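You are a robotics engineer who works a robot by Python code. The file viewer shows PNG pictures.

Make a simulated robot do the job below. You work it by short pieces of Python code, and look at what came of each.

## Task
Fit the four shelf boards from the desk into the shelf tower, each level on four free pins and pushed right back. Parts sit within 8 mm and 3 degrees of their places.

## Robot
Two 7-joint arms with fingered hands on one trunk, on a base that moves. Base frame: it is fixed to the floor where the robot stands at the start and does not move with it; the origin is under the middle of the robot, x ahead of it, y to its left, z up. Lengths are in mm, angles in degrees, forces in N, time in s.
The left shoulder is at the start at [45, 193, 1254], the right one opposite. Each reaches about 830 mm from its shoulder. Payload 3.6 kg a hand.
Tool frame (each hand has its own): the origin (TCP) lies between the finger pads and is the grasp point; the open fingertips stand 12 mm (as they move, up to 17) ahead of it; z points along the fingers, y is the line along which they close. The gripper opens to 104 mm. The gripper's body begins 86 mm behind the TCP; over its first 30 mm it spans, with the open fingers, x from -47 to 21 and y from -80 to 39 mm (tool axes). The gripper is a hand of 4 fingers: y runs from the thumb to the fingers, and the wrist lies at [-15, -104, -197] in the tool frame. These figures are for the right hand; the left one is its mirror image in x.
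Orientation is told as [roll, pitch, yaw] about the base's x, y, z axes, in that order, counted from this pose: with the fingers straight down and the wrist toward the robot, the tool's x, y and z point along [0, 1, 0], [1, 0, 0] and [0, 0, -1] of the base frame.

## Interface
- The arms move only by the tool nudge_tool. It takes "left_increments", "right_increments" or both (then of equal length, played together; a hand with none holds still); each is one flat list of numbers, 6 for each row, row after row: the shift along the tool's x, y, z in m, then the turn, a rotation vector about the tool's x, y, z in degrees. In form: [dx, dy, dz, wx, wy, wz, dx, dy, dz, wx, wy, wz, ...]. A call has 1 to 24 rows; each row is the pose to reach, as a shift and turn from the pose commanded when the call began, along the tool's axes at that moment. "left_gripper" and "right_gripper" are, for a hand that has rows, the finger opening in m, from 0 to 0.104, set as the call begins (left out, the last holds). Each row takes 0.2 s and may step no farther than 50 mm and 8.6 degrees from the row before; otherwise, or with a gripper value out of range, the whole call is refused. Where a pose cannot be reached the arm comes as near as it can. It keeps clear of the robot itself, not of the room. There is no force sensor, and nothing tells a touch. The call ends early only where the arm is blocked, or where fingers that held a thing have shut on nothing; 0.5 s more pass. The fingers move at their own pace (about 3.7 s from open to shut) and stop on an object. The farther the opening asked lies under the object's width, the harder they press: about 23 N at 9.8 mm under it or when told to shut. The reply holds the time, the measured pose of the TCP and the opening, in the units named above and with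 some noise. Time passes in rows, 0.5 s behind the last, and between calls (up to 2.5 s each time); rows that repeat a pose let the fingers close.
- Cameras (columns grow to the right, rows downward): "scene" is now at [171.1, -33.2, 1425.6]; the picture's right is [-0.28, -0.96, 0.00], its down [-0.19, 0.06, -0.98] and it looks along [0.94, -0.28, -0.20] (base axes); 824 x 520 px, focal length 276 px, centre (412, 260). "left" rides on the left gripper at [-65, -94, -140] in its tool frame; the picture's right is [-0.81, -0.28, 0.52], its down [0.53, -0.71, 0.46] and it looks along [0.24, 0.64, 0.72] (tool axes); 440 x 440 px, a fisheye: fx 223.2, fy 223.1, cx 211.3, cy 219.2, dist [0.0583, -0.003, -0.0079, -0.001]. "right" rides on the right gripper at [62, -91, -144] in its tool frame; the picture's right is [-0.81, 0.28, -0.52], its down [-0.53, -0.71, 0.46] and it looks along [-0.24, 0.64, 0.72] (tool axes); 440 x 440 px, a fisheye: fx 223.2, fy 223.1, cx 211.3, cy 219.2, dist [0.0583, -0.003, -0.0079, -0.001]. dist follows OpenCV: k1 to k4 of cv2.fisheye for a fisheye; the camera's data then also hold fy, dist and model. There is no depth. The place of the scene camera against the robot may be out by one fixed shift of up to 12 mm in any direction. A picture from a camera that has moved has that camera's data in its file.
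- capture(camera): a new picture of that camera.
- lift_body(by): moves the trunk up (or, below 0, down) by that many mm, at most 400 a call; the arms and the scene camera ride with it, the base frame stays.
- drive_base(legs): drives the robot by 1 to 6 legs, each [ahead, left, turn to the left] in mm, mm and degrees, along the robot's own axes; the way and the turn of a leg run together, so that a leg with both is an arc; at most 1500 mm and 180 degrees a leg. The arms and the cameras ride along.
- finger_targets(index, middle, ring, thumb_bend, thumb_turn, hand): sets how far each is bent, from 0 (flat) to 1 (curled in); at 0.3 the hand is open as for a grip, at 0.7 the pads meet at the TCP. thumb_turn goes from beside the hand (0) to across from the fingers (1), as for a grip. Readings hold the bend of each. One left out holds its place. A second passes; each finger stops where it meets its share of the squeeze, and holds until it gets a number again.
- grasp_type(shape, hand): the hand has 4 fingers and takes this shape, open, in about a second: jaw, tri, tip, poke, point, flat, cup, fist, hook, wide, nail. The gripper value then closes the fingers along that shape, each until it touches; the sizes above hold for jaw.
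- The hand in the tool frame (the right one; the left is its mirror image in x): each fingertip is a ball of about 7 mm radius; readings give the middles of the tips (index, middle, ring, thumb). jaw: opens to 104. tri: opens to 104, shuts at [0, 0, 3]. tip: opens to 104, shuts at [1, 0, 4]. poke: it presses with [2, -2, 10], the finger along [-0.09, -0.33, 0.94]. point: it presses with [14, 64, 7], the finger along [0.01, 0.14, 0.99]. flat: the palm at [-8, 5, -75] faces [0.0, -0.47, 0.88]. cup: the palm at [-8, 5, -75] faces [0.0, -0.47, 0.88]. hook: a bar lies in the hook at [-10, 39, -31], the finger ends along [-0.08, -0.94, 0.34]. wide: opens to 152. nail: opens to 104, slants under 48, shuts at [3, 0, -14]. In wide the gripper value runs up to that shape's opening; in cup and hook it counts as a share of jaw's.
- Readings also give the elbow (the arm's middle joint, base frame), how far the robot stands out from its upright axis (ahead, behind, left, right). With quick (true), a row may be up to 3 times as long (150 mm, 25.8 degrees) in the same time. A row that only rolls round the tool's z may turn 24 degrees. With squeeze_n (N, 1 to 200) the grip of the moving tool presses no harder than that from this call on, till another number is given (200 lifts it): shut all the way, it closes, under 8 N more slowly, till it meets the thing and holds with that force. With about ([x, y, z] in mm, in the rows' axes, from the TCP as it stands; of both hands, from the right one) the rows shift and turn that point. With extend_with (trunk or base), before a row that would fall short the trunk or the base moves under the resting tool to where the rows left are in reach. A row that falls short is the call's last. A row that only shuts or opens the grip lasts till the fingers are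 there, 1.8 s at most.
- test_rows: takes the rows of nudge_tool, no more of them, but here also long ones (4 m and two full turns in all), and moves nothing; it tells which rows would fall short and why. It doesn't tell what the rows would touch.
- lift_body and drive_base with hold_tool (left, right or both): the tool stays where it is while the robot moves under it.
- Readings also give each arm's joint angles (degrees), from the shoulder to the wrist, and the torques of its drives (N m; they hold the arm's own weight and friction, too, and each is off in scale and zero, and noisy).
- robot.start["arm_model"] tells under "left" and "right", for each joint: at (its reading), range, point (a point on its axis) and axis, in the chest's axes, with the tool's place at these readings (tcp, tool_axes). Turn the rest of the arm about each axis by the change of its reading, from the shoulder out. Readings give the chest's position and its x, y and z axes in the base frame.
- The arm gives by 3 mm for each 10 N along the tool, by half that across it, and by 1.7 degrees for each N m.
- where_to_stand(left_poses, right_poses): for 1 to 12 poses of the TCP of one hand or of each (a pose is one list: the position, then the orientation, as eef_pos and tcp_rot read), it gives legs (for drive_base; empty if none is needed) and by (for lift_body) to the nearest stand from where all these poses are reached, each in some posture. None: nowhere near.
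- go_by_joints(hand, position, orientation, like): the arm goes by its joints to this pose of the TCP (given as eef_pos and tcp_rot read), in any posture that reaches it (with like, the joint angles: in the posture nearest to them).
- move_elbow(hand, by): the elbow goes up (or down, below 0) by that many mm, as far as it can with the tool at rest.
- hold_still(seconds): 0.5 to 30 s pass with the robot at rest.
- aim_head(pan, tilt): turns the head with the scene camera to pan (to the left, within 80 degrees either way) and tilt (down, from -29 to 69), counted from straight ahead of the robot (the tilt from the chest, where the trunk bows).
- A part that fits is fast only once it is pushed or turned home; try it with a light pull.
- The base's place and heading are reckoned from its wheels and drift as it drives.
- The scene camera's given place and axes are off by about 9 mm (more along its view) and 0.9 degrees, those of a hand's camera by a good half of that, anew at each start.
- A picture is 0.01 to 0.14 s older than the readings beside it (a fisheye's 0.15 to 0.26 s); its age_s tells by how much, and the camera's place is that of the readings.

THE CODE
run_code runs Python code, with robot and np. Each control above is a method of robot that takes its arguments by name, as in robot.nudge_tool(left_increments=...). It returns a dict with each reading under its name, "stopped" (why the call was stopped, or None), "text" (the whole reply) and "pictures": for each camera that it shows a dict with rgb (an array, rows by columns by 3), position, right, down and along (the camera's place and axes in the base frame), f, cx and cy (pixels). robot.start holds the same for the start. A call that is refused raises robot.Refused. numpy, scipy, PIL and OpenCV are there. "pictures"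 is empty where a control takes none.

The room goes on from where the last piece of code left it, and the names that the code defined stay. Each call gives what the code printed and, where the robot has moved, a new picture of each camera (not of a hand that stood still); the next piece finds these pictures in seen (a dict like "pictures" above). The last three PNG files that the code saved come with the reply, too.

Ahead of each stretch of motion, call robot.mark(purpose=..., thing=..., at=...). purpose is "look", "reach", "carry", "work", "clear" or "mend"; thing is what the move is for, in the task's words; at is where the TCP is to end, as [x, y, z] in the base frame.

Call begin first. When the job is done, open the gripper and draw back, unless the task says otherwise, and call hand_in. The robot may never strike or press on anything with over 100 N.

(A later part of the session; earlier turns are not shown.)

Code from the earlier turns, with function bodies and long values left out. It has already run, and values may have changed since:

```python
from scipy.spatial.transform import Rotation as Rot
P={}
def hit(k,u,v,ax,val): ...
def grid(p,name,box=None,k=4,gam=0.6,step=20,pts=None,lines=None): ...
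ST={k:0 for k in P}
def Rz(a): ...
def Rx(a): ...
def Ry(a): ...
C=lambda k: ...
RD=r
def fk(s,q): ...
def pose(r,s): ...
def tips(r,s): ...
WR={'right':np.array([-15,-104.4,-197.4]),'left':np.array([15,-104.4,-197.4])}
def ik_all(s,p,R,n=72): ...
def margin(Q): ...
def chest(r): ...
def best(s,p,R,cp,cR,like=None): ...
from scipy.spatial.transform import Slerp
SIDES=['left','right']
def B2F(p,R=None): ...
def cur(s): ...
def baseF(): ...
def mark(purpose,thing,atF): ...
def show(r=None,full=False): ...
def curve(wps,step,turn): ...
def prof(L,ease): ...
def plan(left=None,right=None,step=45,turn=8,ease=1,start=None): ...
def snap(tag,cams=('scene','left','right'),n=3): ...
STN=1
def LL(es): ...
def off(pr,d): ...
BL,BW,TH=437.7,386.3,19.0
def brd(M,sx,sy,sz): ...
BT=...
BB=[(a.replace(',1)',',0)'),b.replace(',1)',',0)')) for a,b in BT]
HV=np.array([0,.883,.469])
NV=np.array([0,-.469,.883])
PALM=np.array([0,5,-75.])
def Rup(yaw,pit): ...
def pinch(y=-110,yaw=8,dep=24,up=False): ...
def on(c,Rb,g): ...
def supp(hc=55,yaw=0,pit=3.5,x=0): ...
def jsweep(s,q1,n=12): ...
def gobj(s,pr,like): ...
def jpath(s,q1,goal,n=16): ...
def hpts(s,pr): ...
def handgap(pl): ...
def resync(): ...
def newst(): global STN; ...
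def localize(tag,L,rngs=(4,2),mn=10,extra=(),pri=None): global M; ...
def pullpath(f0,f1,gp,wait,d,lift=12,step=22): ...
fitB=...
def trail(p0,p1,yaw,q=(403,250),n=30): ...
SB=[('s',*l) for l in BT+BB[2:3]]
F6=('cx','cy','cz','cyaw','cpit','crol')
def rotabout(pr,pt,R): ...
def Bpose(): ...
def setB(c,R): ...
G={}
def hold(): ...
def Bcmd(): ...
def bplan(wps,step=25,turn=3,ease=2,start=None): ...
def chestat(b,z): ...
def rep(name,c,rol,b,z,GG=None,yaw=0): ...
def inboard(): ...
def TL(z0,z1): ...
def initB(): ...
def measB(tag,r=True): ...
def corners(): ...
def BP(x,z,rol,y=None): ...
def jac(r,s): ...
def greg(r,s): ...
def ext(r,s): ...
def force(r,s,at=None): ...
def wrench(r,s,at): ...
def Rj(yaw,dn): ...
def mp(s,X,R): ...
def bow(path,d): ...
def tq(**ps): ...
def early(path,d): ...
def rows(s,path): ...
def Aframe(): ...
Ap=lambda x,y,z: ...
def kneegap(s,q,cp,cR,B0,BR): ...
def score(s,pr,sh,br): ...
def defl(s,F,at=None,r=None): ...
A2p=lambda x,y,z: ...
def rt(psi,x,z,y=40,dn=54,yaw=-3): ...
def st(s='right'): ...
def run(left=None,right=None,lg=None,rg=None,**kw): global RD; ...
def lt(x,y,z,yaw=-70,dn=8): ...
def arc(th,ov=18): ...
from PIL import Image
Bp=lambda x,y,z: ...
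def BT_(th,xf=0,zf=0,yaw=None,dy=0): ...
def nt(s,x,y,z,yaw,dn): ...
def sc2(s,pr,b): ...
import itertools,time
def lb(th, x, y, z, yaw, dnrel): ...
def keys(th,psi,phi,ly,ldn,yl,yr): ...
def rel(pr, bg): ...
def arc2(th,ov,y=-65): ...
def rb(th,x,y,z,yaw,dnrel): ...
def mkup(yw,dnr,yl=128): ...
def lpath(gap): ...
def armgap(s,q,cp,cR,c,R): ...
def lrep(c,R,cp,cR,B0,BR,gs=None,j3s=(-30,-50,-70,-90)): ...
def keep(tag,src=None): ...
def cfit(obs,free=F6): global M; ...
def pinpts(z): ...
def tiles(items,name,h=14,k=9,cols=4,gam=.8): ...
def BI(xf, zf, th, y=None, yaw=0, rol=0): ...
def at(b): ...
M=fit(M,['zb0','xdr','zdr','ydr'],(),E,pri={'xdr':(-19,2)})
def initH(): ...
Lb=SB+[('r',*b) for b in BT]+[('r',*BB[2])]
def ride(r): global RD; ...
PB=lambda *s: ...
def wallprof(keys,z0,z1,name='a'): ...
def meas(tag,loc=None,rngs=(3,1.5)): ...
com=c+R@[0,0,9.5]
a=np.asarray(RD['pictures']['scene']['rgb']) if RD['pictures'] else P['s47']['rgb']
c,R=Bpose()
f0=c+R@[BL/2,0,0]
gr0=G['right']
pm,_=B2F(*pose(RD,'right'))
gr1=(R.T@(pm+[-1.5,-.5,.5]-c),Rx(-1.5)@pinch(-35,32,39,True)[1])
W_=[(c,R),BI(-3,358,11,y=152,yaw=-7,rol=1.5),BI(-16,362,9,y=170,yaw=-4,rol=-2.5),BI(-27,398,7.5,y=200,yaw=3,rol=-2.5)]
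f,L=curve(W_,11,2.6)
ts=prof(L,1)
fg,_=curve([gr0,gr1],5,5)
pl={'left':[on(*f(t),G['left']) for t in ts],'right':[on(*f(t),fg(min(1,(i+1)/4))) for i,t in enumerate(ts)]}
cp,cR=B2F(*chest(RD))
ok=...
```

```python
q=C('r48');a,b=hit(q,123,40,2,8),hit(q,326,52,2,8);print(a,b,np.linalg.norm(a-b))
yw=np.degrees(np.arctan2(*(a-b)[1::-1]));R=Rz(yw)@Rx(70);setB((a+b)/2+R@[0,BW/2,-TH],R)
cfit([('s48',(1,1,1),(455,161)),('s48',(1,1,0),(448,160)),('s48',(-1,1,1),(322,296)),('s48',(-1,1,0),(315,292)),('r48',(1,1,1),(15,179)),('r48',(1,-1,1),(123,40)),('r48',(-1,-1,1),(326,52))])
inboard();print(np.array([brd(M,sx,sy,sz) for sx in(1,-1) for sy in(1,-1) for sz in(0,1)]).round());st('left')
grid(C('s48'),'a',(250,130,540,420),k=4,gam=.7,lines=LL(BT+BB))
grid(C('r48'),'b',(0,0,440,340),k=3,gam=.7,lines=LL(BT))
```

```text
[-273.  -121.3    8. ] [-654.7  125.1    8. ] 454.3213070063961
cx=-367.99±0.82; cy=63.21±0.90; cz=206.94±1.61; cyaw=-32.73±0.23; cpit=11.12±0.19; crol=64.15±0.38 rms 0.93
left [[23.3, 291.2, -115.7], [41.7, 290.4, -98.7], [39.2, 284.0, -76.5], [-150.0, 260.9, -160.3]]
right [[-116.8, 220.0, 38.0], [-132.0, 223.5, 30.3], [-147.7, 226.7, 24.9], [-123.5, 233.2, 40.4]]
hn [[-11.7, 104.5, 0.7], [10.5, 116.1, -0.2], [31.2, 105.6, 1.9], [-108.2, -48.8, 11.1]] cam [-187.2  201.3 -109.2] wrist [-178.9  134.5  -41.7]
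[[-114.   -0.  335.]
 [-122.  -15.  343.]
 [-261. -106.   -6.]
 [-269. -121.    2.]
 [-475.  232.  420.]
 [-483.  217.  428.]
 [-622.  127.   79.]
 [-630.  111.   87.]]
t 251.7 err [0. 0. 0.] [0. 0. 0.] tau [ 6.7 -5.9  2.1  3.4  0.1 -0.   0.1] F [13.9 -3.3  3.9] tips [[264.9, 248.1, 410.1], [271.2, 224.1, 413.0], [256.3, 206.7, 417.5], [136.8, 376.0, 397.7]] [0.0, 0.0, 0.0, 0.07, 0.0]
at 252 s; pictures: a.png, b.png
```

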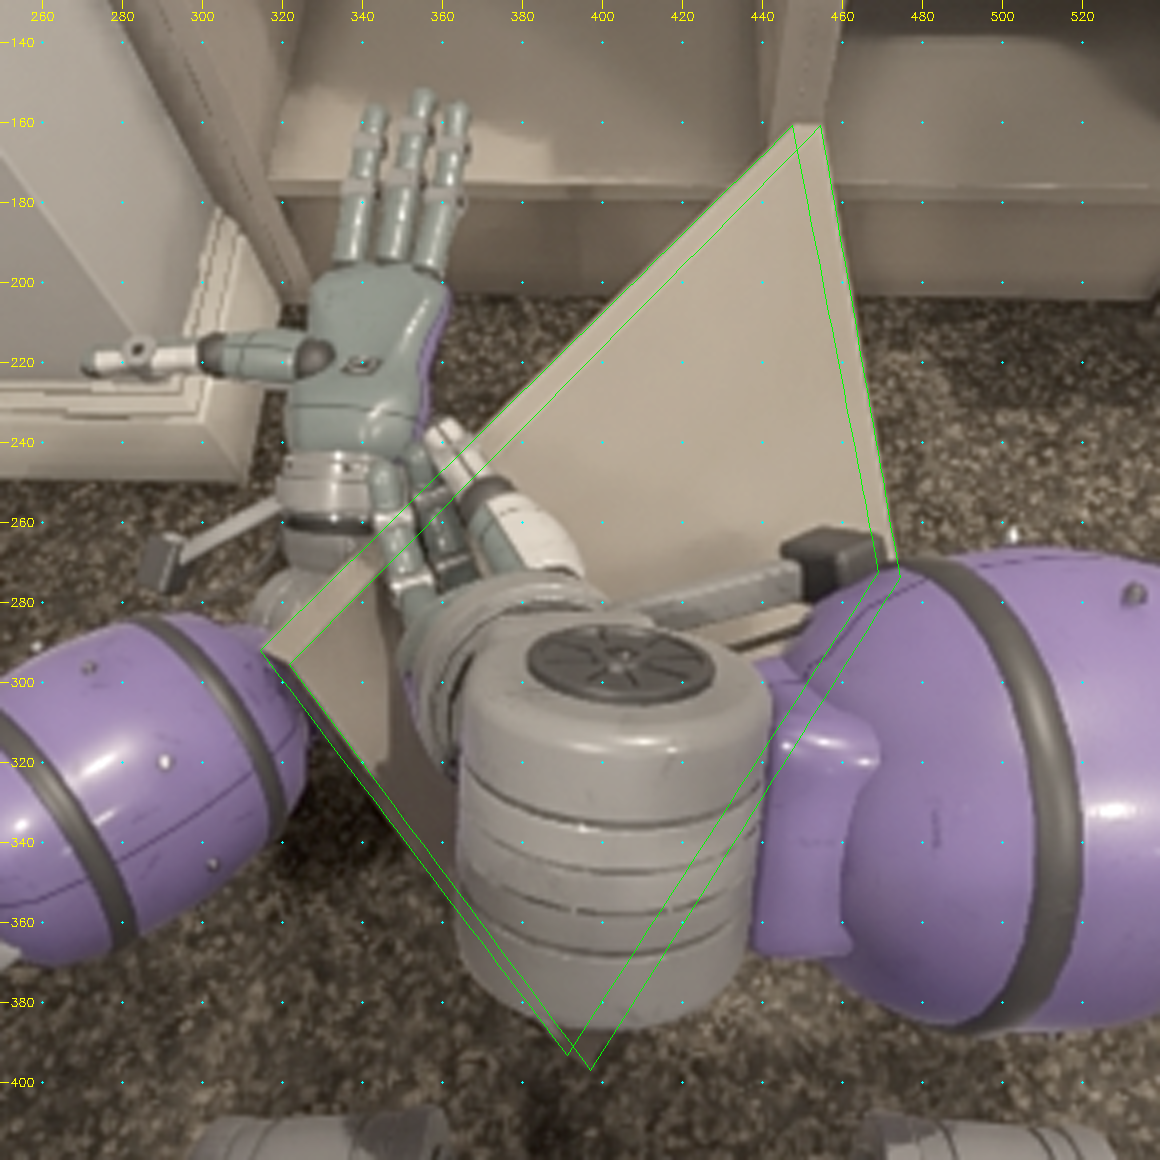

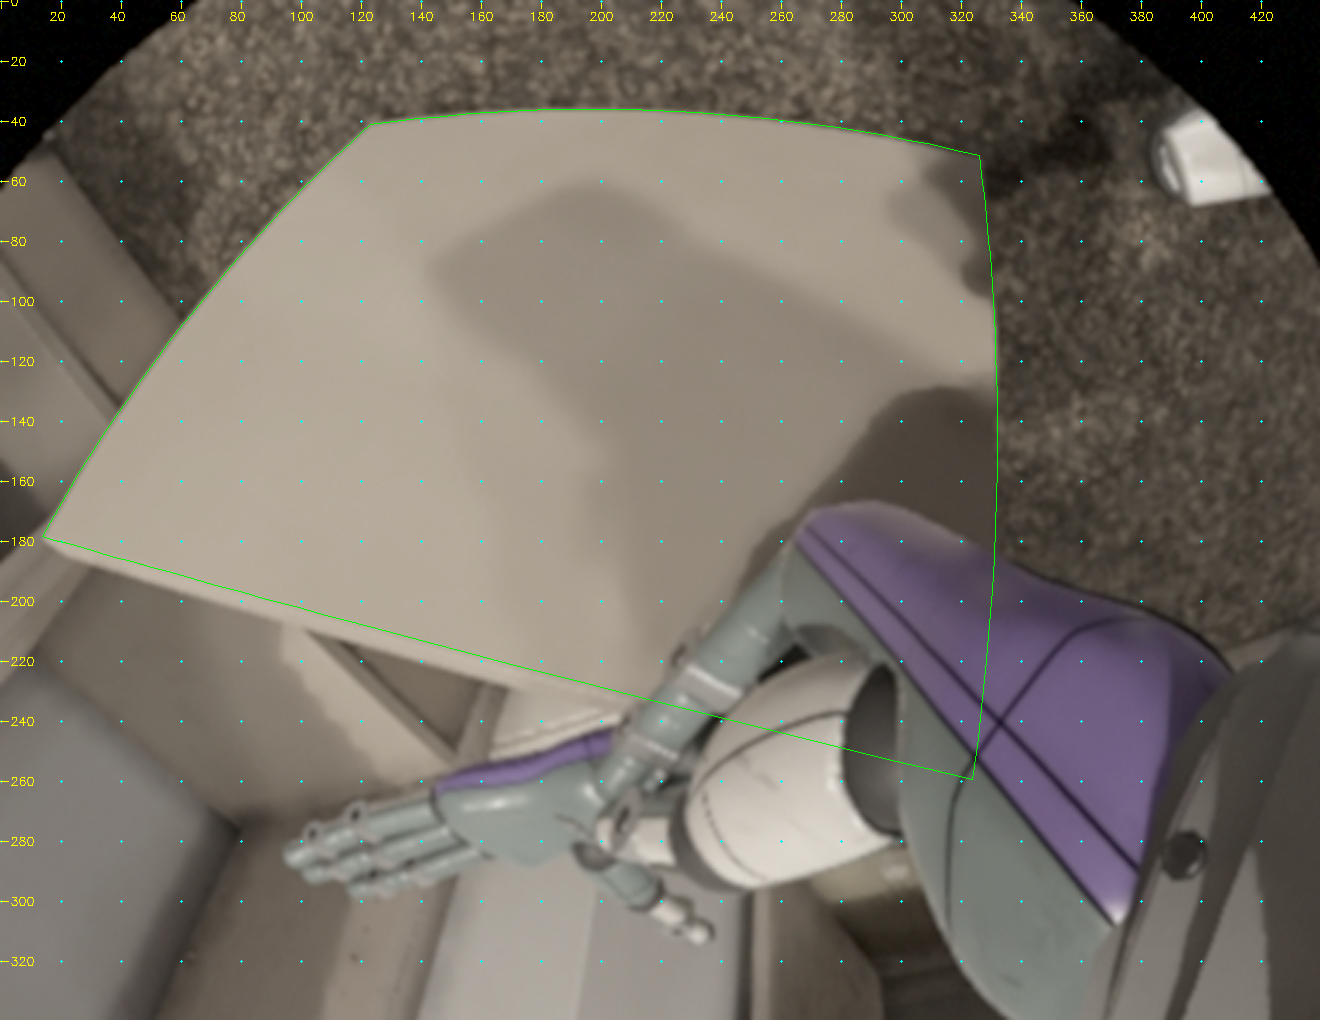

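```python
resync()
cN,RN=Bpose();cN=cN+[0,0,3];AF=cN+RN@[BL/2,-BW/2,0];DG=np.degrees(np.arctan2(BW,BL));print(AF,Rot.from_matrix(RN@Rz(-DG)).as_euler('ZYX',degrees=True))
def BA(R,A=None): return (AF if A is None else np.array(A,float))-R@[BL/2,-BW/2,0],R
def BD(h,el,rho,A=None): return BA(Rz(h)@Ry(el)@Rx(rho)@Rz(DG),A)
def sc3(s,pr,b,fam):
    c1,R1,Bn,D=at(b);Q=ik_all(s,R1.T@(pr[0]-c1),R1.T@pr[1],24)
    if len(Q)==0: return -99,None
    Q=Q[(Q[:,2]<10)&(Q[:,2]>-110)&(Q[:,1]>-5)&(Q[:,1]<75)&(margin(Q)>3)&fam(Q)]
    if len(Q)==0: return -98,None
    sc=[min(kneegap(s,q,c1,R1,Bn,D)/2,margin(q[None])[0],q[3]-20,25) for q in Q];i=np.argmax(np.array(sc)-abs(Q[:,2]+60)*.01);return round(sc[i]),Q[i].round().astype(int)
POS=lambda Q:Q[:,5]>0;NEG=lambda Q:Q[:,5]<0;ANY=lambda Q:Q[:,5]<999
GLp=pinch(148,4,43);GRs=supp(75,14,3.5,14)
print(GLp[0]+GLp[1]@WR['left'],GRs[0]+GRs[1]@WR['right'])
def lev(h,el0,el,dz,dh=0):   # level about the palm's wrist
    c,R=BD(h,el0,0);w=GRs[0]+GRs[1]@WR['right'];pw=c+R@w;R=BD(h+dh,el,0)[1];return pw+[0,0,dz]-R@w,R
res=[]
for yl,h,el in itertools.product((-33,-40,-47),(-58,-65,-72),(40,42)):
    K=[('right',on(*BD(h,el,0),off(GRs,[0,0,-10])),NEG),('left',on(*BD(h,el,0),GLp),ANY),('left',on(*BA(Rz(yl)@Rx(70)),GLp),ANY),('left',on(*BA(Rz(yl)@Rx(70)),off(GLp,[-60,0,0])),ANY)]
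    for e,dz in ((25,45),(8,110)): K+=[('right',on(*lev(h,el,e,dz),GRs),NEG),('left',on(*lev(h,el,e,dz),GLp),ANY)]
    for b in itertools.product((-1000,-970,-940,-910,-880),(140,180,220,260,300),(-10,0,10,20)):
        sc=[]
        for s,pr,fam in K:
            sc.append(sc3(s,pr,b,fam)[0])
            if sc[-1]<0: break
        res.append((min(sc),yl,h,el,b,sc))
res.sort(key=lambda r:-r[0])
for r in res[:14]: print(r)
for r in [r for r in res if r[3]==40][:8]: print(r)
```

```text
[-261.087 -105.64    -2.817] [-57.661  46.792  51.317]
[-373.815  149.194  -94.9  ] [-224.891  -26.184  -80.155]
(24, -40, -65, 42, (-970, 260, 20), [24, 25, 25, 25, 25, 24, 25, 24])
(19, -33, -58, 42, (-1000, 180, 20), [22, 24, 25, 25, 21, 20, 22, 19])
(19, -40, -65, 42, (-970, 300, 10), [20, 24, 25, 23, 25, 20, 25, 19])
(18, -40, -72, 42, (-940, 260, 20), [21, 25, 25, 22, 18, 25, 18, 25])
(18, -47, -72, 42, (-910, 300, 20), [18, 25, 22, 25, 18, 24, 19, 25])
(17, -40, -65, 42, (-970, 260, 10), [17, 25, 25, 25, 20, 24, 21, 22])
(17, -40, -65, 42, (-970, 300, 20), [25, 25, 21, 25, 25, 25, 25, 17])
(17, -40, -72, 42, (-970, 300, 20), [17, 25, 21, 25, 25, 25, 25, 25])
(17, -47, -65, 42, (-970, 260, 10), [17, 25, 17, 25, 20, 24, 21, 22])
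(16, -40, -58, 42, (-1000, 180, 20), [22, 24, 16, 25, 21, 20, 22, 19])
(16, -40, -65, 40, (-970, 260, 20), [16, 25, 25, 25, 22, 22, 22, 22])
(16, -40, -65, 42, (-970, 220, 20), [19, 25, 25, 25, 16, 25, 22, 25])
(16, -40, -72, 42, (-940, 300, 20), [24, 25, 24, 16, 24, 25, 25, 25])
(16, -47, -72, 40, (-910, 300, 20), [16, 25, 22, 25, 18, 23, 16, 24])
(16, -40, -65, 40, (-970, 260, 20), [16, 25, 25, 25, 22, 22, 22, 22])
(16, -47, -72, 40, (-910, 300, 20), [16, 25, 22, 25, 18, 23, 16, 24])
(15, -40, -65, 40, (-970, 300, 20), [18, 25, 21, 25, 25, 23, 25, 15])
(14, -40, -72, 40, (-940, 300, 20), [14, 25, 24, 16, 21, 25, 24, 25])
(13, -33, -58, 40, (-1000, 180, 20), [13, 20, 25, 25, 17, 17, 17, 16])
(13, -40, -58, 40, (-1000, 180, 20), [13, 20, 16, 25, 17, 17, 17, 16])
(12, -40, -65, 40, (-970, 220, 20), [12, 25, 25, 25, 16, 25, 17, 25])
(11, -40, -65, 40, (-940, 260, 20), [16, 12, 25, 22, 16, 11, 16, 11])
at 252 s; pictures: none, as the robot has not moved
```

```python
print('bookcase foot',hit(C('s36'),235,268,2,0),hit(C('s40'),177,257,2,0),hit(C('s44'),222,251,2,0))
res=[]
for yl,h,el in itertools.product((-30,-35,-40),(-55,-60,-65),(41,43)):
    K=[('right',on(*BD(h,el,0),off(GRs,[0,0,-10])),NEG),('left',on(*BD(h,el,0),GLp),ANY),('left',on(*BA(Rz(yl)@Rx(70)),GLp),ANY),('left',on(*BA(Rz(yl)@Rx(70)),off(GLp,[-60,0,0])),ANY)]
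    for e,dz in ((25,45),(8,110)): K+=[('right',on(*lev(h,el,e,dz),GRs),NEG),('left',on(*lev(h,el,e,dz),GLp),ANY)]
    for b in itertools.product((-1020,-1000,-980,-960,-940),(160,180,200),(10,15,20)):
        sc=[]
        for s,pr,fam in K:
            sc.append(sc3(s,pr,b,fam)[0])
            if sc[-1]<0: break
        res.append((min(sc),yl,h,el,b,sc))
res.sort(key=lambda r:-r[0])
for r in res[:6]: print(r)
for r in [r for r in res if r[3]==41 and r[4][2]<=15][:6]: print(r)
def toppinch(x,a,dep):
    z=np.array([np.cos(np.radians(a)),-np.sin(np.radians(a)),0]);y=np.array([0,0,-1.]);return np.array([x,BW/2-dep,TH/2]),np.c_[np.cross(y,z),y,z]
bF=baseF()
for x in (60,90,120):
    for a in (50,60,70):
        g=on(cN,RN,toppinch(x,a,33));pre=on(cN,RN,toppinch(x-25,a,-25));g2=on(*BA(Rz(-35)@Rx(72)),toppinch(x,a,33))
        hp=(hpts('right',g)-cN)@RN
        print(x,a,tq(right=[off(cur('right'),[10,-20,25]),pre,g,g2]),sc3('right',g,bF,NEG),sc3('right',g2,(-985,190,15),NEG),handgap(dict(left=[cur('left')]*2,right=[pre,g])))
```

```text
bookcase foot [-207.  719.    0.] [-201.9  724.     0. ] [-201.4  727.5    0. ]
(22, -35, -60, 43, (-1020, 200, 20), [22, 25, 25, 25, 25, 25, 25, 25])
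(22, -35, -60, 43, (-1000, 200, 15), [22, 25, 25, 25, 22, 25, 22, 24])
(22, -35, -60, 43, (-1000, 200, 20), [24, 25, 25, 25, 22, 25, 25, 25])
(22, -40, -60, 43, (-1000, 200, 15), [22, 25, 24, 25, 22, 25, 22, 24])
(20, -35, -60, 43, (-1020, 180, 20), [20, 25, 25, 25, 24, 25, 25, 25])
(20, -35, -60, 43, (-1000, 180, 15), [20, 25, 25, 25, 20, 25, 22, 25])
(12, -30, -55, 41, (-1020, 180, 15), [13, 18, 25, 18, 20, 14, 25, 12])
(12, -35, -55, 41, (-1020, 180, 15), [13, 18, 25, 25, 20, 14, 25, 12])
(12, -35, -60, 41, (-980, 200, 15), [12, 19, 25, 25, 15, 15, 18, 14])
(12, -40, -55, 41, (-1020, 180, 15), [13, 18, 15, 25, 20, 14, 25, 12])
(12, -40, -60, 41, (-980, 200, 15), [12, 19, 25, 25, 15, 15, 18, 14])
(11, -35, -60, 41, (-1000, 200, 15), [11, 25, 25, 25, 19, 22, 21, 21])
60 50 ok (25, array([ 88,  10, -61,  83,  18, -80, -19])) (25, array([ 83,  53, -69, 105,  13, -62,   6])) [69, 87]
60 60 ok (25, array([ 92,  10, -60,  78,  30, -80, -17])) (25, array([ 89,  55, -71, 102,  28, -59,   5])) [63, 82]
60 70 ok (25, array([ 95,  10, -60,  71,  41, -80, -17])) (25, array([ 79,  51, -51,  97,  39, -63,  -9])) [59, 81]
90 50 ok (25, array([ 90,  11, -61,  78,  21, -76, -21])) (25, array([ 72,  49, -49, 100,  15, -60,  -9])) [58, 87]
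90 60 ok (25, array([ 94,  10, -61,  72,  33, -76, -21])) (25, array([ 77,  50, -51,  97,  29, -60, -10])) [57, 87]
90 70 ok (25, array([ 98,   9, -61,  64,  44, -76, -21])) (25, array([ 83,  52, -54,  91,  44, -59, -12])) [59, 89]
120 50 ok (25, array([ 93,  11, -61,  72,  24, -71, -24])) (25, array([ 76,  50, -51,  95,  18, -56, -11])) [62, 98]
120 60 ok (25, array([ 97,  10, -61,  65,  36, -72, -25])) (25, array([ 82,  51, -54,  91,  34, -56, -13])) [66, 101]
120 70 ok (25, array([101,   8, -61,  55,  47, -72, -27])) (25, array([ 88,  52, -58,  85,  49, -55, -17])) [72, 106]
at 252 s; pictures: scene
```

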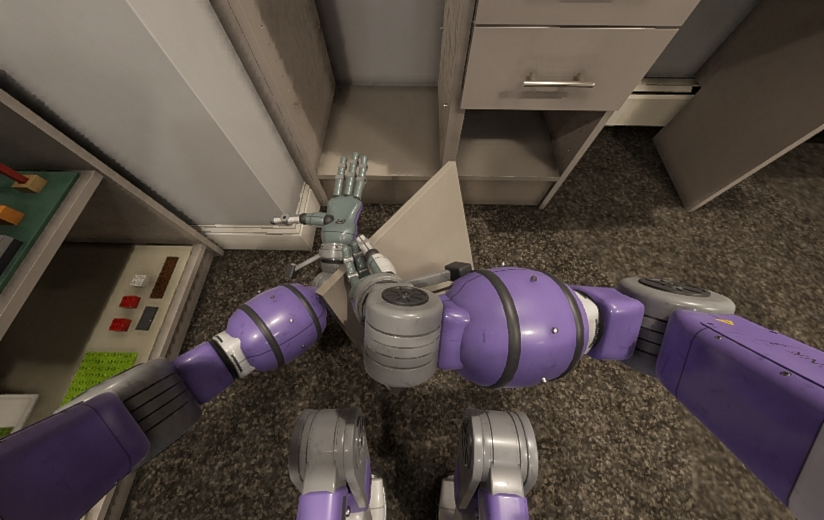

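```python
def hsph(s,op=None,flat=False):
    sg=1 if s=='right' else -1;S=[]
    if flat:
        for x0,x1 in ((11,12),(-11,-11),(-33,-33)):
            for h in (20,50,80,108): S.append((*(PALM+h*HV+[x0,0,0]),9))
        for x in (45,75,105): S.append((*(PALM-48*HV+8*NV+[x,0,0]),11))
    else:
        y=op/2+7
        for x0,x1 in ((11,6),(-11,-11),(-33,-28)):
            S+=[(x1,y,3,8),((x0+x1)/2,y+4,-22,9),(x0,max(y*.5+22,30),-42,10),(x0,20,-68,13)]
        S+=[(0,-y,2,8),(3,-y-5,-28,10),(8,-y*.5-22,-60,13),(12,-35,-95,15)]
    S+=[(x,-10,-95,22) for x in (-25,2)]+[(-15,-50,-125,30),(-15,-71,-153,36),(-15,-104,-197,54),(64,-95,-152,20),(25,-80,-150,12)]
    S=np.array(S,float);S[:,0]*=sg;return S
def bgap(S,pr,B):
    X=(pr[0]+S[:,:3]@pr[1].T-B[0])@B[1];d=abs(X-[0,0,TH/2])-[BL/2,BW/2,TH/2]
    return round((np.linalg.norm(np.maximum(d,0),axis=1)+np.minimum(d.max(1),0)-S[:,3]).min())
def hgap(S1,p1,S2,p2):
    A=p1[0]+S1[:,:3]@p1[1].T;B=p2[0]+S2[:,:3]@p2[1].T;return round((np.linalg.norm(A[:,None]-B[None],axis=2)-S1[:,3,None]-S2[None,:,3]).min())
GT=toppinch(118,62,33);g=on(cN,RN,GT);sl=Slerp([0,1],Rot.from_matrix([cur('right')[1],g[1]]))
wp=[(cN+RN@np.array(X,float),sl(u).as_matrix()) for X,u in [((-95,245,68),.14),((10,250,70),.6),((82,238,36),.92),((97,214,10),1)]]+[g]
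pl=plan(right=wp,step=30,turn=8,ease=2);S=hsph('right',58);SL=hsph('left',flat=True)
print(len(pl['right']),tq(**pl),[bgap(S,w,(cN,RN)) for w in pl['right']],[hgap(S,w,SL,cur('left')) for w in pl['right']],[bgap(hsph('right',0),w,(cN,RN)) for w in [cur('right')]+pl['right'][:3]])
for k in ('r40','r37','r39'): print(k,[hit(C(k),u,v,2,0).round()[:2].tolist() for u,v in ((300,20),(370,60),(410,120),(435,200),(430,290),(380,370))])
```

```text
21 ok [-1, 11, 24, 29, 32, 35, 36, 36, 35, 35, 34, 34, 34, 34, 33, 31, 25, 22, 14, 16, 11] [26, 38, 49, 54, 59, 60, 60, 63, 64, 67, 65, 66, 66, 65, 62, 57, 50, 45, 54, 69, 76] [16, 20, 28, 40]
r40 [[-830.0, -174.0], [-921.0, -13.0], [-914.0, 160.0], [-841.0, 380.0], [-650.0, 568.0], [-379.0, 502.0]]
r37 [[-443.0, -409.0], [-536.0, -402.0], [-619.0, -358.0], [-728.0, -274.0], [-854.0, -115.0], [-883.0, 127.0]]
r39 [[-638.0, -130.0], [-674.0, -55.0], [-681.0, 30.0], [-672.0, 164.0], [-612.0, 379.0], [-405.0, 620.0]]
at 252 s; pictures: scene
```

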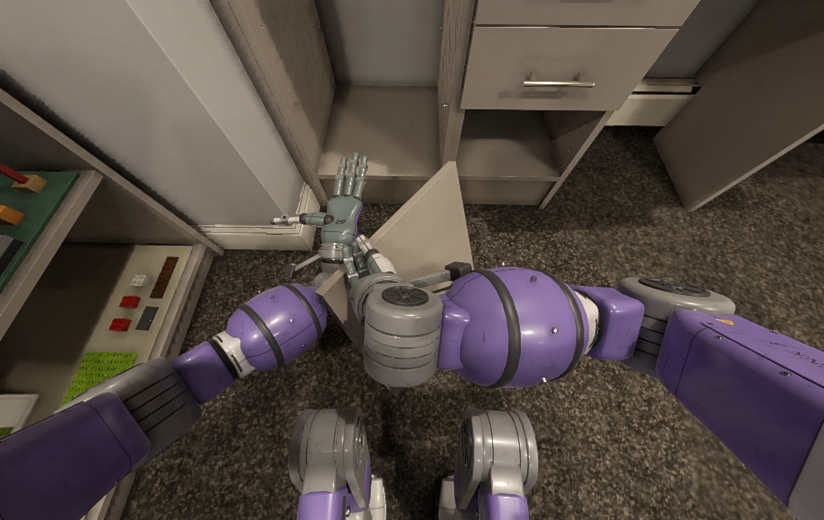

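```python
p1=plan(right=wp[:-1],step=32,turn=8,ease=1)
mark('mend','shelf board',g[0])
if tq(**p1)=='ok' and run(**p1,rg=58):
    snap('49',n=2);setB(cN-[0,0,3],RN)
    Lq=[('s',*BT[0]),('s',*BB[1]),('s',*BT[2]),('s',*BT[3])]+[('r',*b) for b in (BT[0],BT[2],BT[3])]
    E=fitB('49',Lq,free=F6,rngs=(4,2),pri=PB(4,4,4,1,1,1));c,R=Bpose();d=RN.T@(on(c,R,GT)[0]-g[0]);print(d,len(E));inboard()
    if len(E)>=5 and np.abs(d).max()<8:
        g=off(g,RN@[0,0,d[2]]);p2=plan(right=[g],step=20,ease=1)
        if run(**p2,rg=42): run(right=[g],rg=0);show();inboard()
    grid(C('s49'),'a',(250,130,540,420),k=3,gam=.7,lines=LL(BT+BB))
```

```text
cx=-367.20±0.68; cy=63.18±0.33; cz=207.01±1.69; cyaw=-33.04±0.19; cpit=10.99±0.21; crol=64.68±0.19 rms 0.28
[ 1.228 -2.447  0.778] 6
left [[24.4, 288.7, -118.6], [42.3, 290.3, -101.1], [40.7, 284.3, -77.8], [-151.3, 255.5, -157.2]]
right [[92.1, 210.8, -26.0], [108.1, 218.4, -26.1], [120.0, 229.7, -27.0], [97.6, 215.5, 48.1]]
hn [[-12.0, 105.0, -1.2], [10.5, 116.1, -0.2], [32.1, 105.5, 1.4], [-108.2, -50.1, 10.9]] cam [-185.7  198.3 -103.4] wrist [-175.2  134.5  -33.3]
t 259.4 stopped None base [-883.5   72.2    0.7] chest [-736.   72.  788.] bow 47.6 travel [0.0, 537.0] out [725.0, 289.0, 382.0, 268.0]
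  left [-265.3  232.   474.8] err [ 1.1 -1.4  0.2] [-1.4  0.8  1.4] w 167.6 bend [0.0, 0.0, 0.0, 0.05, 0.0] elbow [-643.  377.  493.] 
      q [60.8, 25.0, -55.2, 75.2, 66.1, 64.6, 151.9] tq [7.81, 2.6, 2.2, 6.01, -0.75, 0.66, -0.14]
  right [-211.5   35.6  332. ] err [ 2.2 -0.5 -1. ] [-0.1  0.2 -0. ] w 11.2 bend [0.67, 0.67, 0.67, 0.62, 1.0] elbow [-495. -120.  558.] 
      q [90.4, 3.6, -44.2, 63.0, 24.5, -77.7, -33.3] tq [15.33, -1.52, 3.75, 4.66, -0.14, 0.09, 0.08]
  ! right joints allow a turn about the tool's z of [110.0, -30.0]
left [[23.5, 286.9, -117.9], [41.7, 289.0, -101.6], [40.1, 283.0, -78.3], [-152.3, 254.7, -155.6]]
right [[116.2, 155.9, -2.6], [130.3, 163.2, -2.2], [144.4, 174.8, -3.0], [120.3, 159.3, 25.5]]
hn [[-10.9, 104.2, -1.2], [10.5, 116.1, -0.2], [32.1, 105.5, 1.4], [-106.9, -50.7, 11.5]] cam [-186.5  197.5 -103.2] wrist [-176.   133.8  -33.1]
at 259 s; pictures: scene, right, a.png
```

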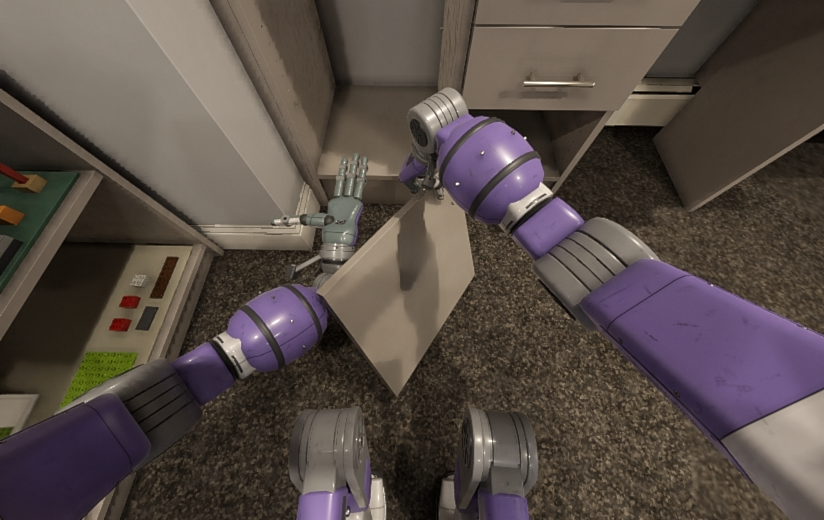

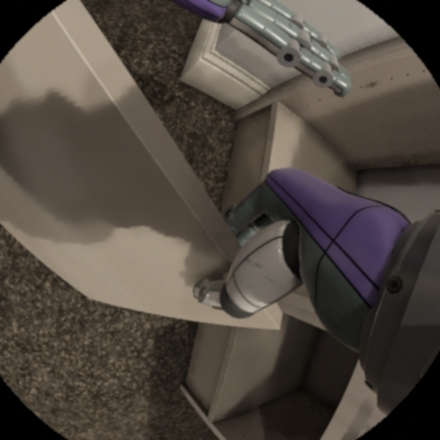

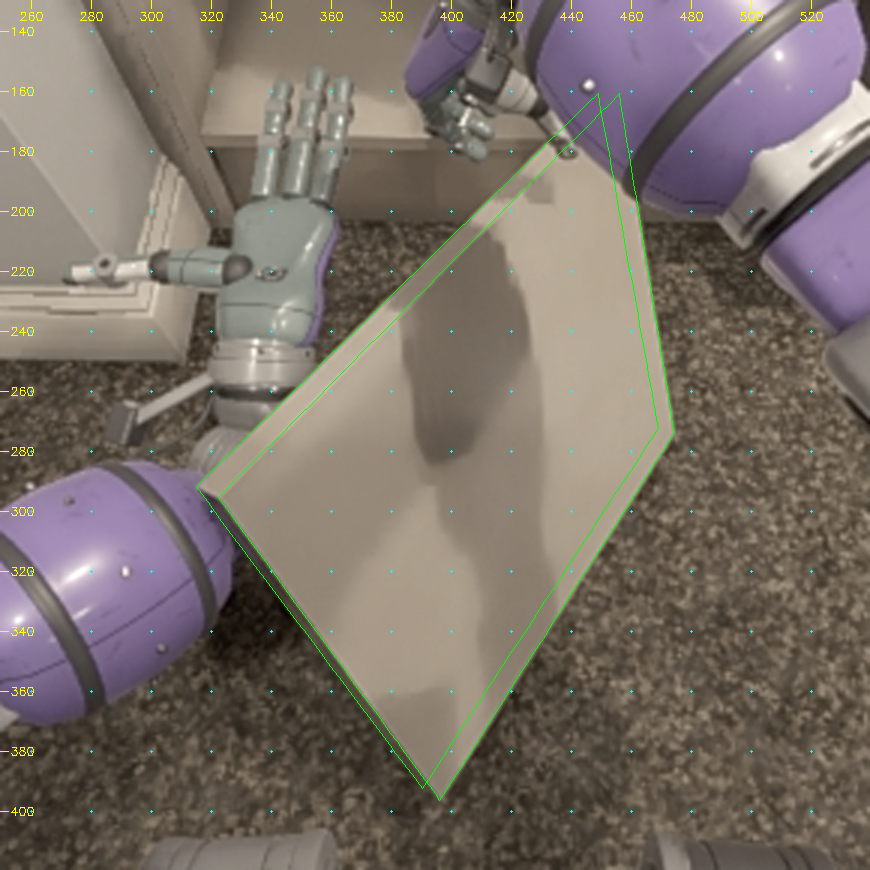

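```python
c,R=Bpose();c=c+[0,0,3];AF=c+R@[BL/2,-BW/2,0];setB(c,R);hold();print(AF)
B1=BA(Rz(-35)@Ry(-.4)@Rx(66));B2=BA(Rz(-35)@Rx(76))
f,L=curve([(np.zeros(3),R),(np.zeros(3),B1[1])],10,2.6);bs=[BA(f(t)[1]) for t in prof(L,1)]
pl={s:[on(*b,G[s]) for b in bs] for s in SIDES}
for u in (.2,.5,.8,1):
    pl['right'].append(on(*BA(Rz(-35)@Rx(66+10*u)),G['right']));pl['left'].append(off(pl['left'][len(bs)-1],np.array([0,8,25])*u))
BG=np.array([-1000,180,15.]);bF=baseF()
hp=hpts('left',pl['left'][-1]);print(len(pl['left']),tq(**pl),((hp-np.r_[bF[:2],0])@Rz(bF[2])@Rz(BG[2]).T+np.r_[BG[:2],0]).round())
if tq(**pl)=='ok' and run(**pl,lg=58):
    show();setB(*B2);snap('50',n=2)
    E=fitB('50',Lq,free=F6,rngs=(5,3,2),pri=PB(6,6,4,2,1,2));print(np.array([brd(M,sx,sy,0) for sx in(1,-1) for sy in(1,-1)]).round());inboard()
    grid(C('s50'),'a',(250,130,540,420),k=3,gam=.7,lines=LL(BT+BB))
```

```text
hold {'left': array([-58.6, 317.9, -68.3]), 'right': array([117.3, 159.9,   8.2])} [-74.1  11.7  40.5] [-26.8   7.2  56.3]
[-260.059 -105.044   -3.125]
10 ok [[-433.  525.  409.]
 [-421.  505.  417.]
 [-431.  483.  420.]
 [-587.  611.  364.]
 [-650.  558.  323.]
 [-507.  497.  393.]
 [-564.  491.  371.]
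 [-668.  472.  298.]]
t 262.5 stopped None base [-883.5   72.2    0.7] chest [-736.   72.  788.] bow 47.6 travel [0.0, 537.0] out [641.0, 289.0, 395.0, 343.0]
  left [-333.6  281.3  458.8] err [ 1.3 -4.  -0.2] [-1.6  0.9  1.1] w 59.3 bend [0.48, 0.48, 0.47, 0.46, 1.0] elbow [-666.  389.  493.] 
      q [56.2, 27.9, -56.5, 69.2, 57.9, 82.2, 166.7] tq [8.26, 5.65, 3.71, 4.15, -0.46, 0.72, -0.05]
  right [-292.6   13.6  343.3] err [ 6.2 -3.   1.8] [-0.3 -0.4 -0.1] w 11.1 bend [0.67, 0.65, 0.65, 0.62, 1.0] elbow [-582. -199.  502.] 
      q [70.5, 18.8, -47.3, 102.4, 8.8, -76.8, -17.0] tq [3.61, -3.01, -0.97, 5.65, 2.48, -0.94, 0.78]
  ! left joints allow a turn about the tool's z of [90.0, -10.0]
  ! right joints allow a turn about the tool's z of [60.0, -170.0]
cx=-406.23±0.58; cy=48.92±0.69; cz=191.80±3.31; cyaw=-33.65±0.29; cpit=0.79±0.38; crol=75.07±0.19 rms 0.88
s50 brd(M,1,1,0) | brd(M,-1,1,0) 12 0.27 1.18
r50 brd(M,1,1,1) | brd(M,1,-1,1) 21 0.33 1.05
r50 brd(M,1,-1,1) | brd(M,-1,-1,1) 14 -0.42 0.7
[[-194.  -32.  375.]
 [-254. -112.    2.]
 [-559.  210.  381.]
 [-618.  130.    8.]]
left [[-40.2, 315.9, -175.5], [-33.7, 316.3, -158.9], [-27.2, 312.5, -143.6], [-106.9, 324.8, -144.3]]
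right [[109.7, 150.2, -4.3], [125.2, 159.0, -5.8], [137.9, 169.2, -6.1], [114.1, 154.6, 24.3]]
hn [[-5.9, 64.2, 54.9], [12.0, 64.6, 55.3], [28.6, 64.0, 51.6], [-0.3, -1.7, 88.5]] cam [-198.2  187.7 -178. ] wrist [-189.1  135.9  -98.5]
at 263 s; pictures: scene, right, left, a.png
```

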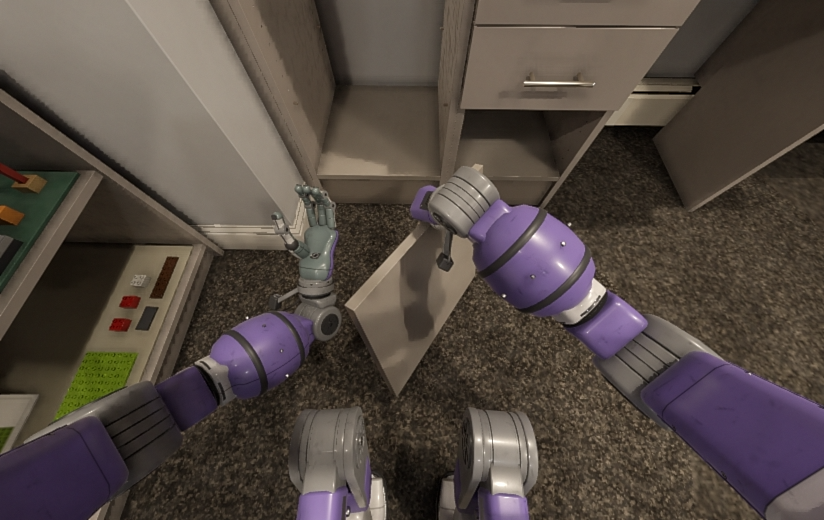

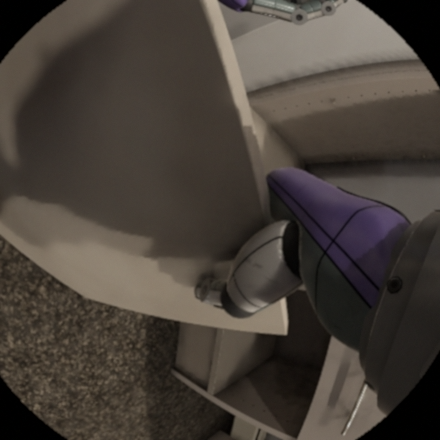

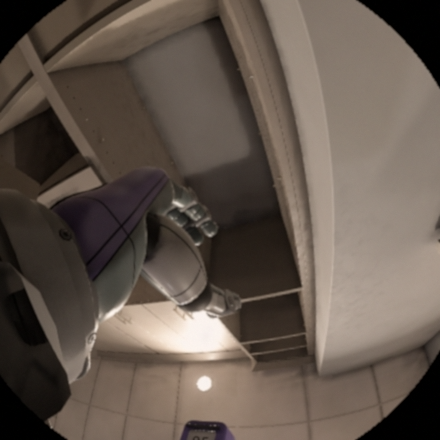

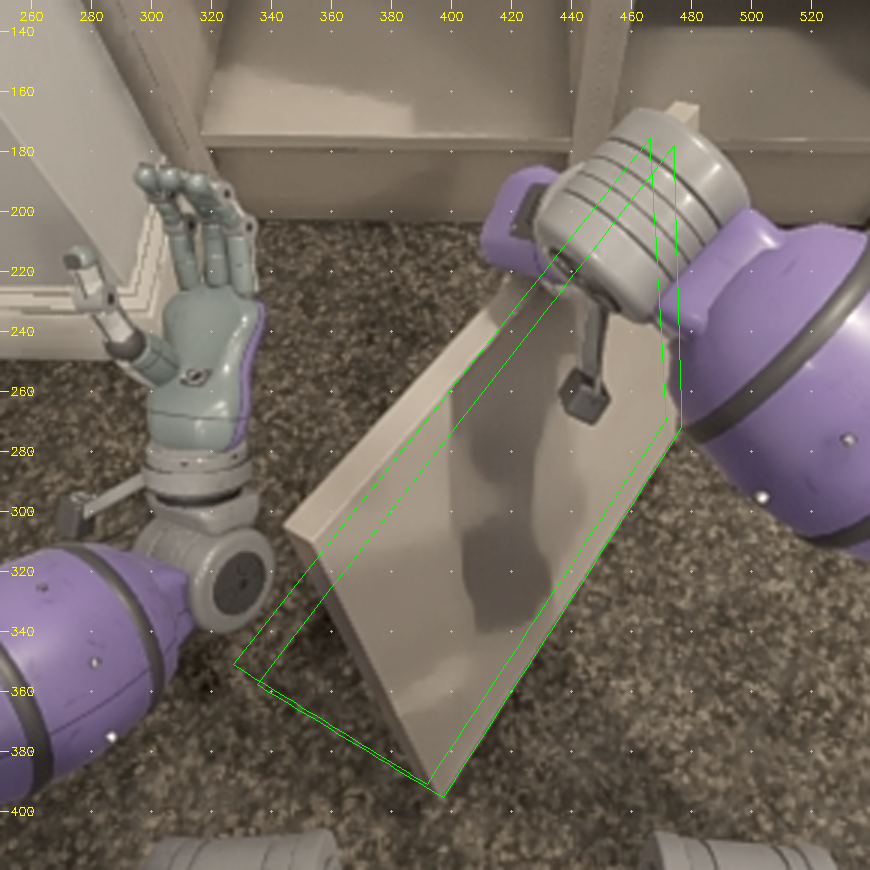

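```python
setB(*BA(Rz(-33)@Ry(11)@Rx(76)))
cfit([('s50',(1,1,1),(484.5,164)),('s50',(1,1,0),(477,163.5)),('s50',(-1,1,1),(353,308)),('s50',(-1,1,0),(344.5,304.5)),('s50',(-1,-1,1),(397.5,395.5)),('r50',(1,1,1),(287,334)),('r50',(1,-1,1),(85,297))])
print(np.array([brd(M,sx,sy,sz) for sx in(1,-1) for sy in(1,-1) for sz in (0,1)]).round());inboard();st()
bF=baseF();print('C in base',(brd(M,-1,-1,0)-np.r_[bF[:2],0])@Rz(bF[2]))
grid(C('s50'),'a',(280,130,560,520),k=3,gam=.5,lines=LL(BT+BB))
grid(C('r50'),'b',k=2,gam=.7,lines=LL(BT+BB[1:2]))
grid(C('r48'),'c',(260,0,440,140),k=6,gam=.5)
```

```text
cx=-380.01±1.30; cy=34.66±1.05; cz=221.77±2.46; cyaw=-33.29±0.26; cpit=11.39±0.30; crol=74.33±0.36 rms 1.13
[[-141.  -60.  361.]
 [-151.  -75.  366.]
 [-260. -107.   -4.]
 [-269. -122.    1.]
 [-500.  176.  447.]
 [-509.  160.  452.]
 [-619.  129.   83.]
 [-628.  113.   88.]]
left [[-109.0, 272.6, -181.9], [-103.6, 273.7, -164.9], [-97.4, 270.9, -149.3], [-177.9, 269.0, -154.3]]
right [[58.4, 132.6, -4.0], [72.2, 144.0, -4.6], [82.8, 156.3, -4.1], [60.3, 137.1, 24.8]]
hn [[-5.9, 64.2, 54.9], [12.0, 64.6, 55.3], [28.6, 64.0, 51.6], [-0.3, -1.7, 88.5]] cam [-241.6  118.6 -194.3] wrist [-227.8   67.8 -114.9]
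t 262.5 err [ 6.2 -3.   1.8] [-0.3 -0.4 -0.1] tau [-6.3 -2.8 -4.9  0.1  2.6 -1.4  0.8] F [-13.7   3.9  -1.6] tips [[152.1, 54.4, 334.3], [166.9, 48.0, 342.2], [178.8, 42.5, 351.8], [139.7, 30.7, 345.8]] [0.67, 0.65, 0.65, 0.62, 1.0]
C in base [265.436  53.77   82.675]
at 263 s; pictures: a.png, b.png, c.png
```

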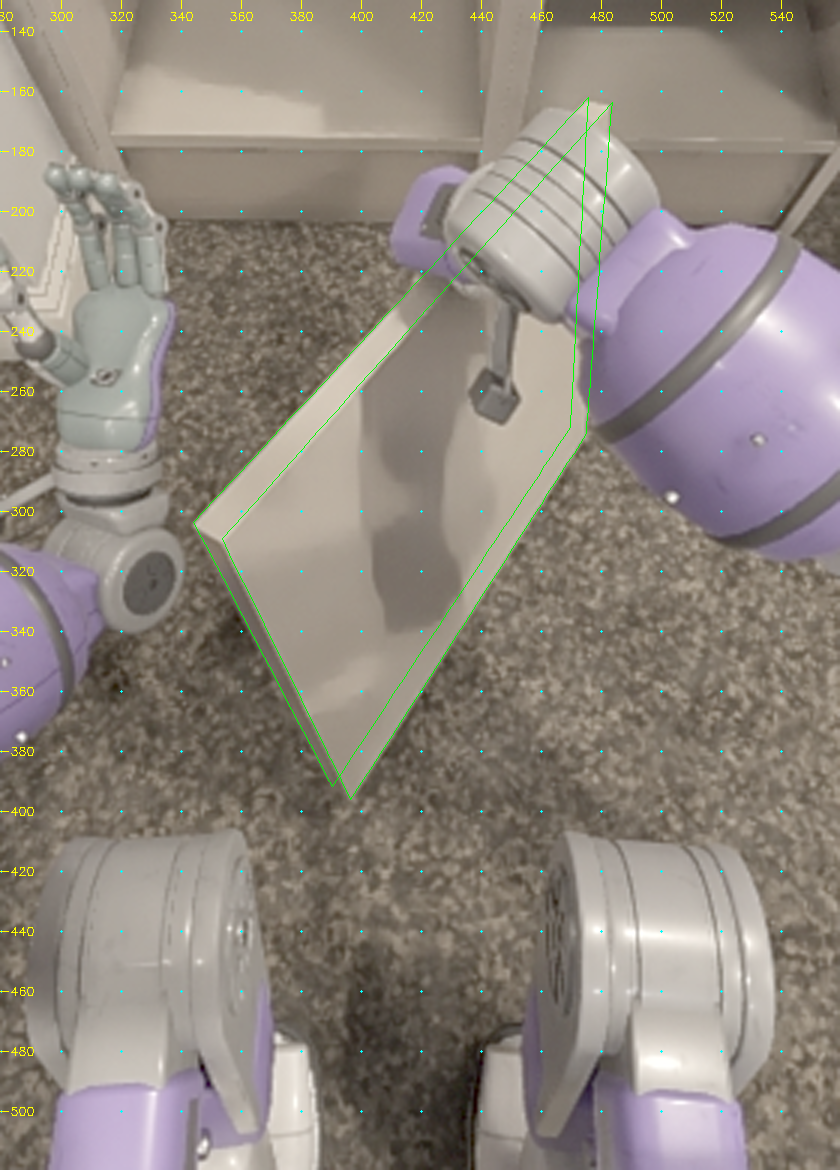

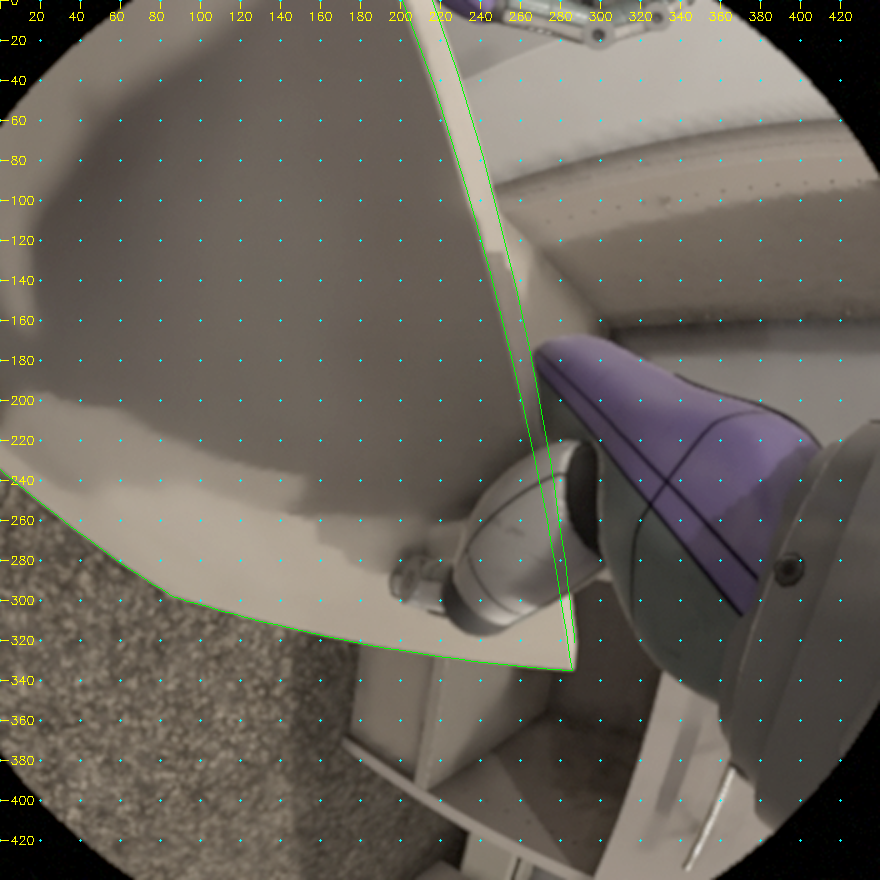

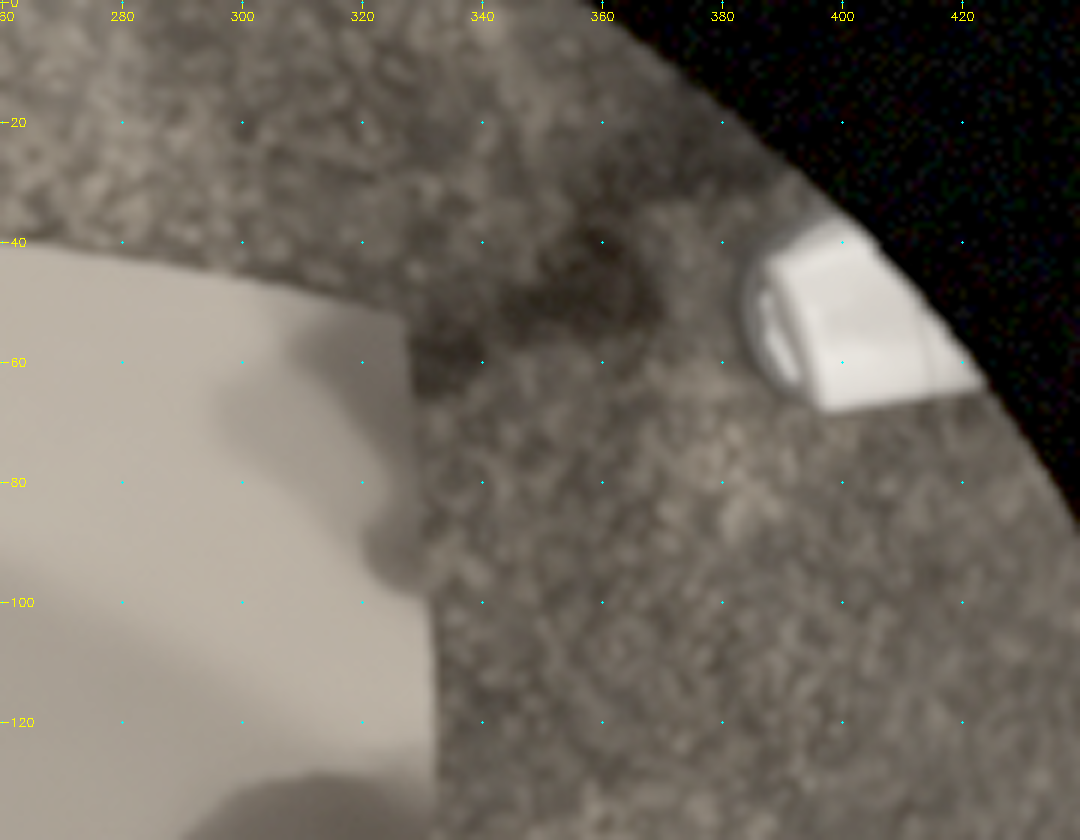

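```python
c,R=Bpose();c=c+[0,0,1];AF=c+R@[BL/2,-BW/2,0];Bn_=(c,R)
cp,cR=B2F(*chest(RD));bF=baseF();_,_,B0,BR=at(bF)
gl=on(c,R,GLp);pre=on(c,R,off(GLp,[-72,0,0]))
for w in (pre,gl):
    Q=ik_all('left',cR.T@(w[0]-cp),cR.T@w[1],36);Q=Q[(Q[:,5]>0)&(Q[:,1]>0)&(Q[:,2]<10)&(Q[:,2]>-110)]
    for q in Q: print(q.round().astype(int),kneegap('left',q,cp,cR,B0,BR),(cR@fk('left',q)[2][3]+cp).round())
    print()
for nm,b in (('now',Bn_),('rho0',BD(-60,42.5,0)),('lev',lev(-60,42.5,8,110))): print(nm,sc3('left',on(*b,GLp),BG,POS),sc3('left',on(*b,GLp),BG,NEG))
```

```text
[  2  18   8 116 -60  70  -5] 83 [-917.  364.  546.]
[  1  26   2 116 -53  63 -10] 83 [-909.  402.  560.]
[  1  34  -3 116 -44  56 -17] 83 [-894.  438.  574.]
[  2  43 -10 116 -34  50 -25] 83 [-873.  470.  588.]
[  5  50 -18 116 -23  46 -35] 83 [-846.  498.  602.]
[ 11  58 -28 116  -9  44 -47] 83 [-814.  521.  616.]
[ 20  65 -42 116   5  43 -60] 83 [-778.  538.  629.]
[ 37  70 -64 116  18  45 -72] 83 [-739.  548.  640.]
[ 61  71 -92 116  31  49 -83] 83 [-699.  551.  649.]

[ 15   7   7 111 -73  74   4] 31 [-870.  305.  498.]
[ 14  15   1 111 -67  66   1] 47 [-868.  344.  506.]
[ 14  23  -5 111 -60  58  -4] 59 [-860.  382.  516.]
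[ 16  31 -12 111 -51  51  -9] 59 [-846.  418.  528.]
[ 18  38 -19 111 -40  45 -18] 59 [-826.  450.  541.]
[ 22  46 -28 111 -27  40 -28] 59 [-801.  477.  555.]
[ 29  52 -40 111 -12  37 -41] 59 [-771.  499.  570.]
[ 39  58 -54 111   5  37 -55] 59 [-738.  516.  585.]
[ 53  61 -72 111  21  39 -68] 59 [-702.  525.  600.]
[ 70  62 -93 111  35  43 -80] 59 [-664.  528.  614.]

now (25, array([ 60,  16, -53,  87, -54,  34,  -2])) (18, array([  90,   23,  -98,   87, -146,  -28,  115]))
rho0 (25, array([  82,   22, -100,   89,   96,   52,  -83])) (25, array([  82,   22, -100,   89,  -84,  -52,   97]))
lev (25, array([  81,   29, -103,   91,   75,   79,  -50])) (25, array([  81,   29, -103,   91, -105,  -79,  130]))
at 263 s; pictures: none, as the robot has not moved
```

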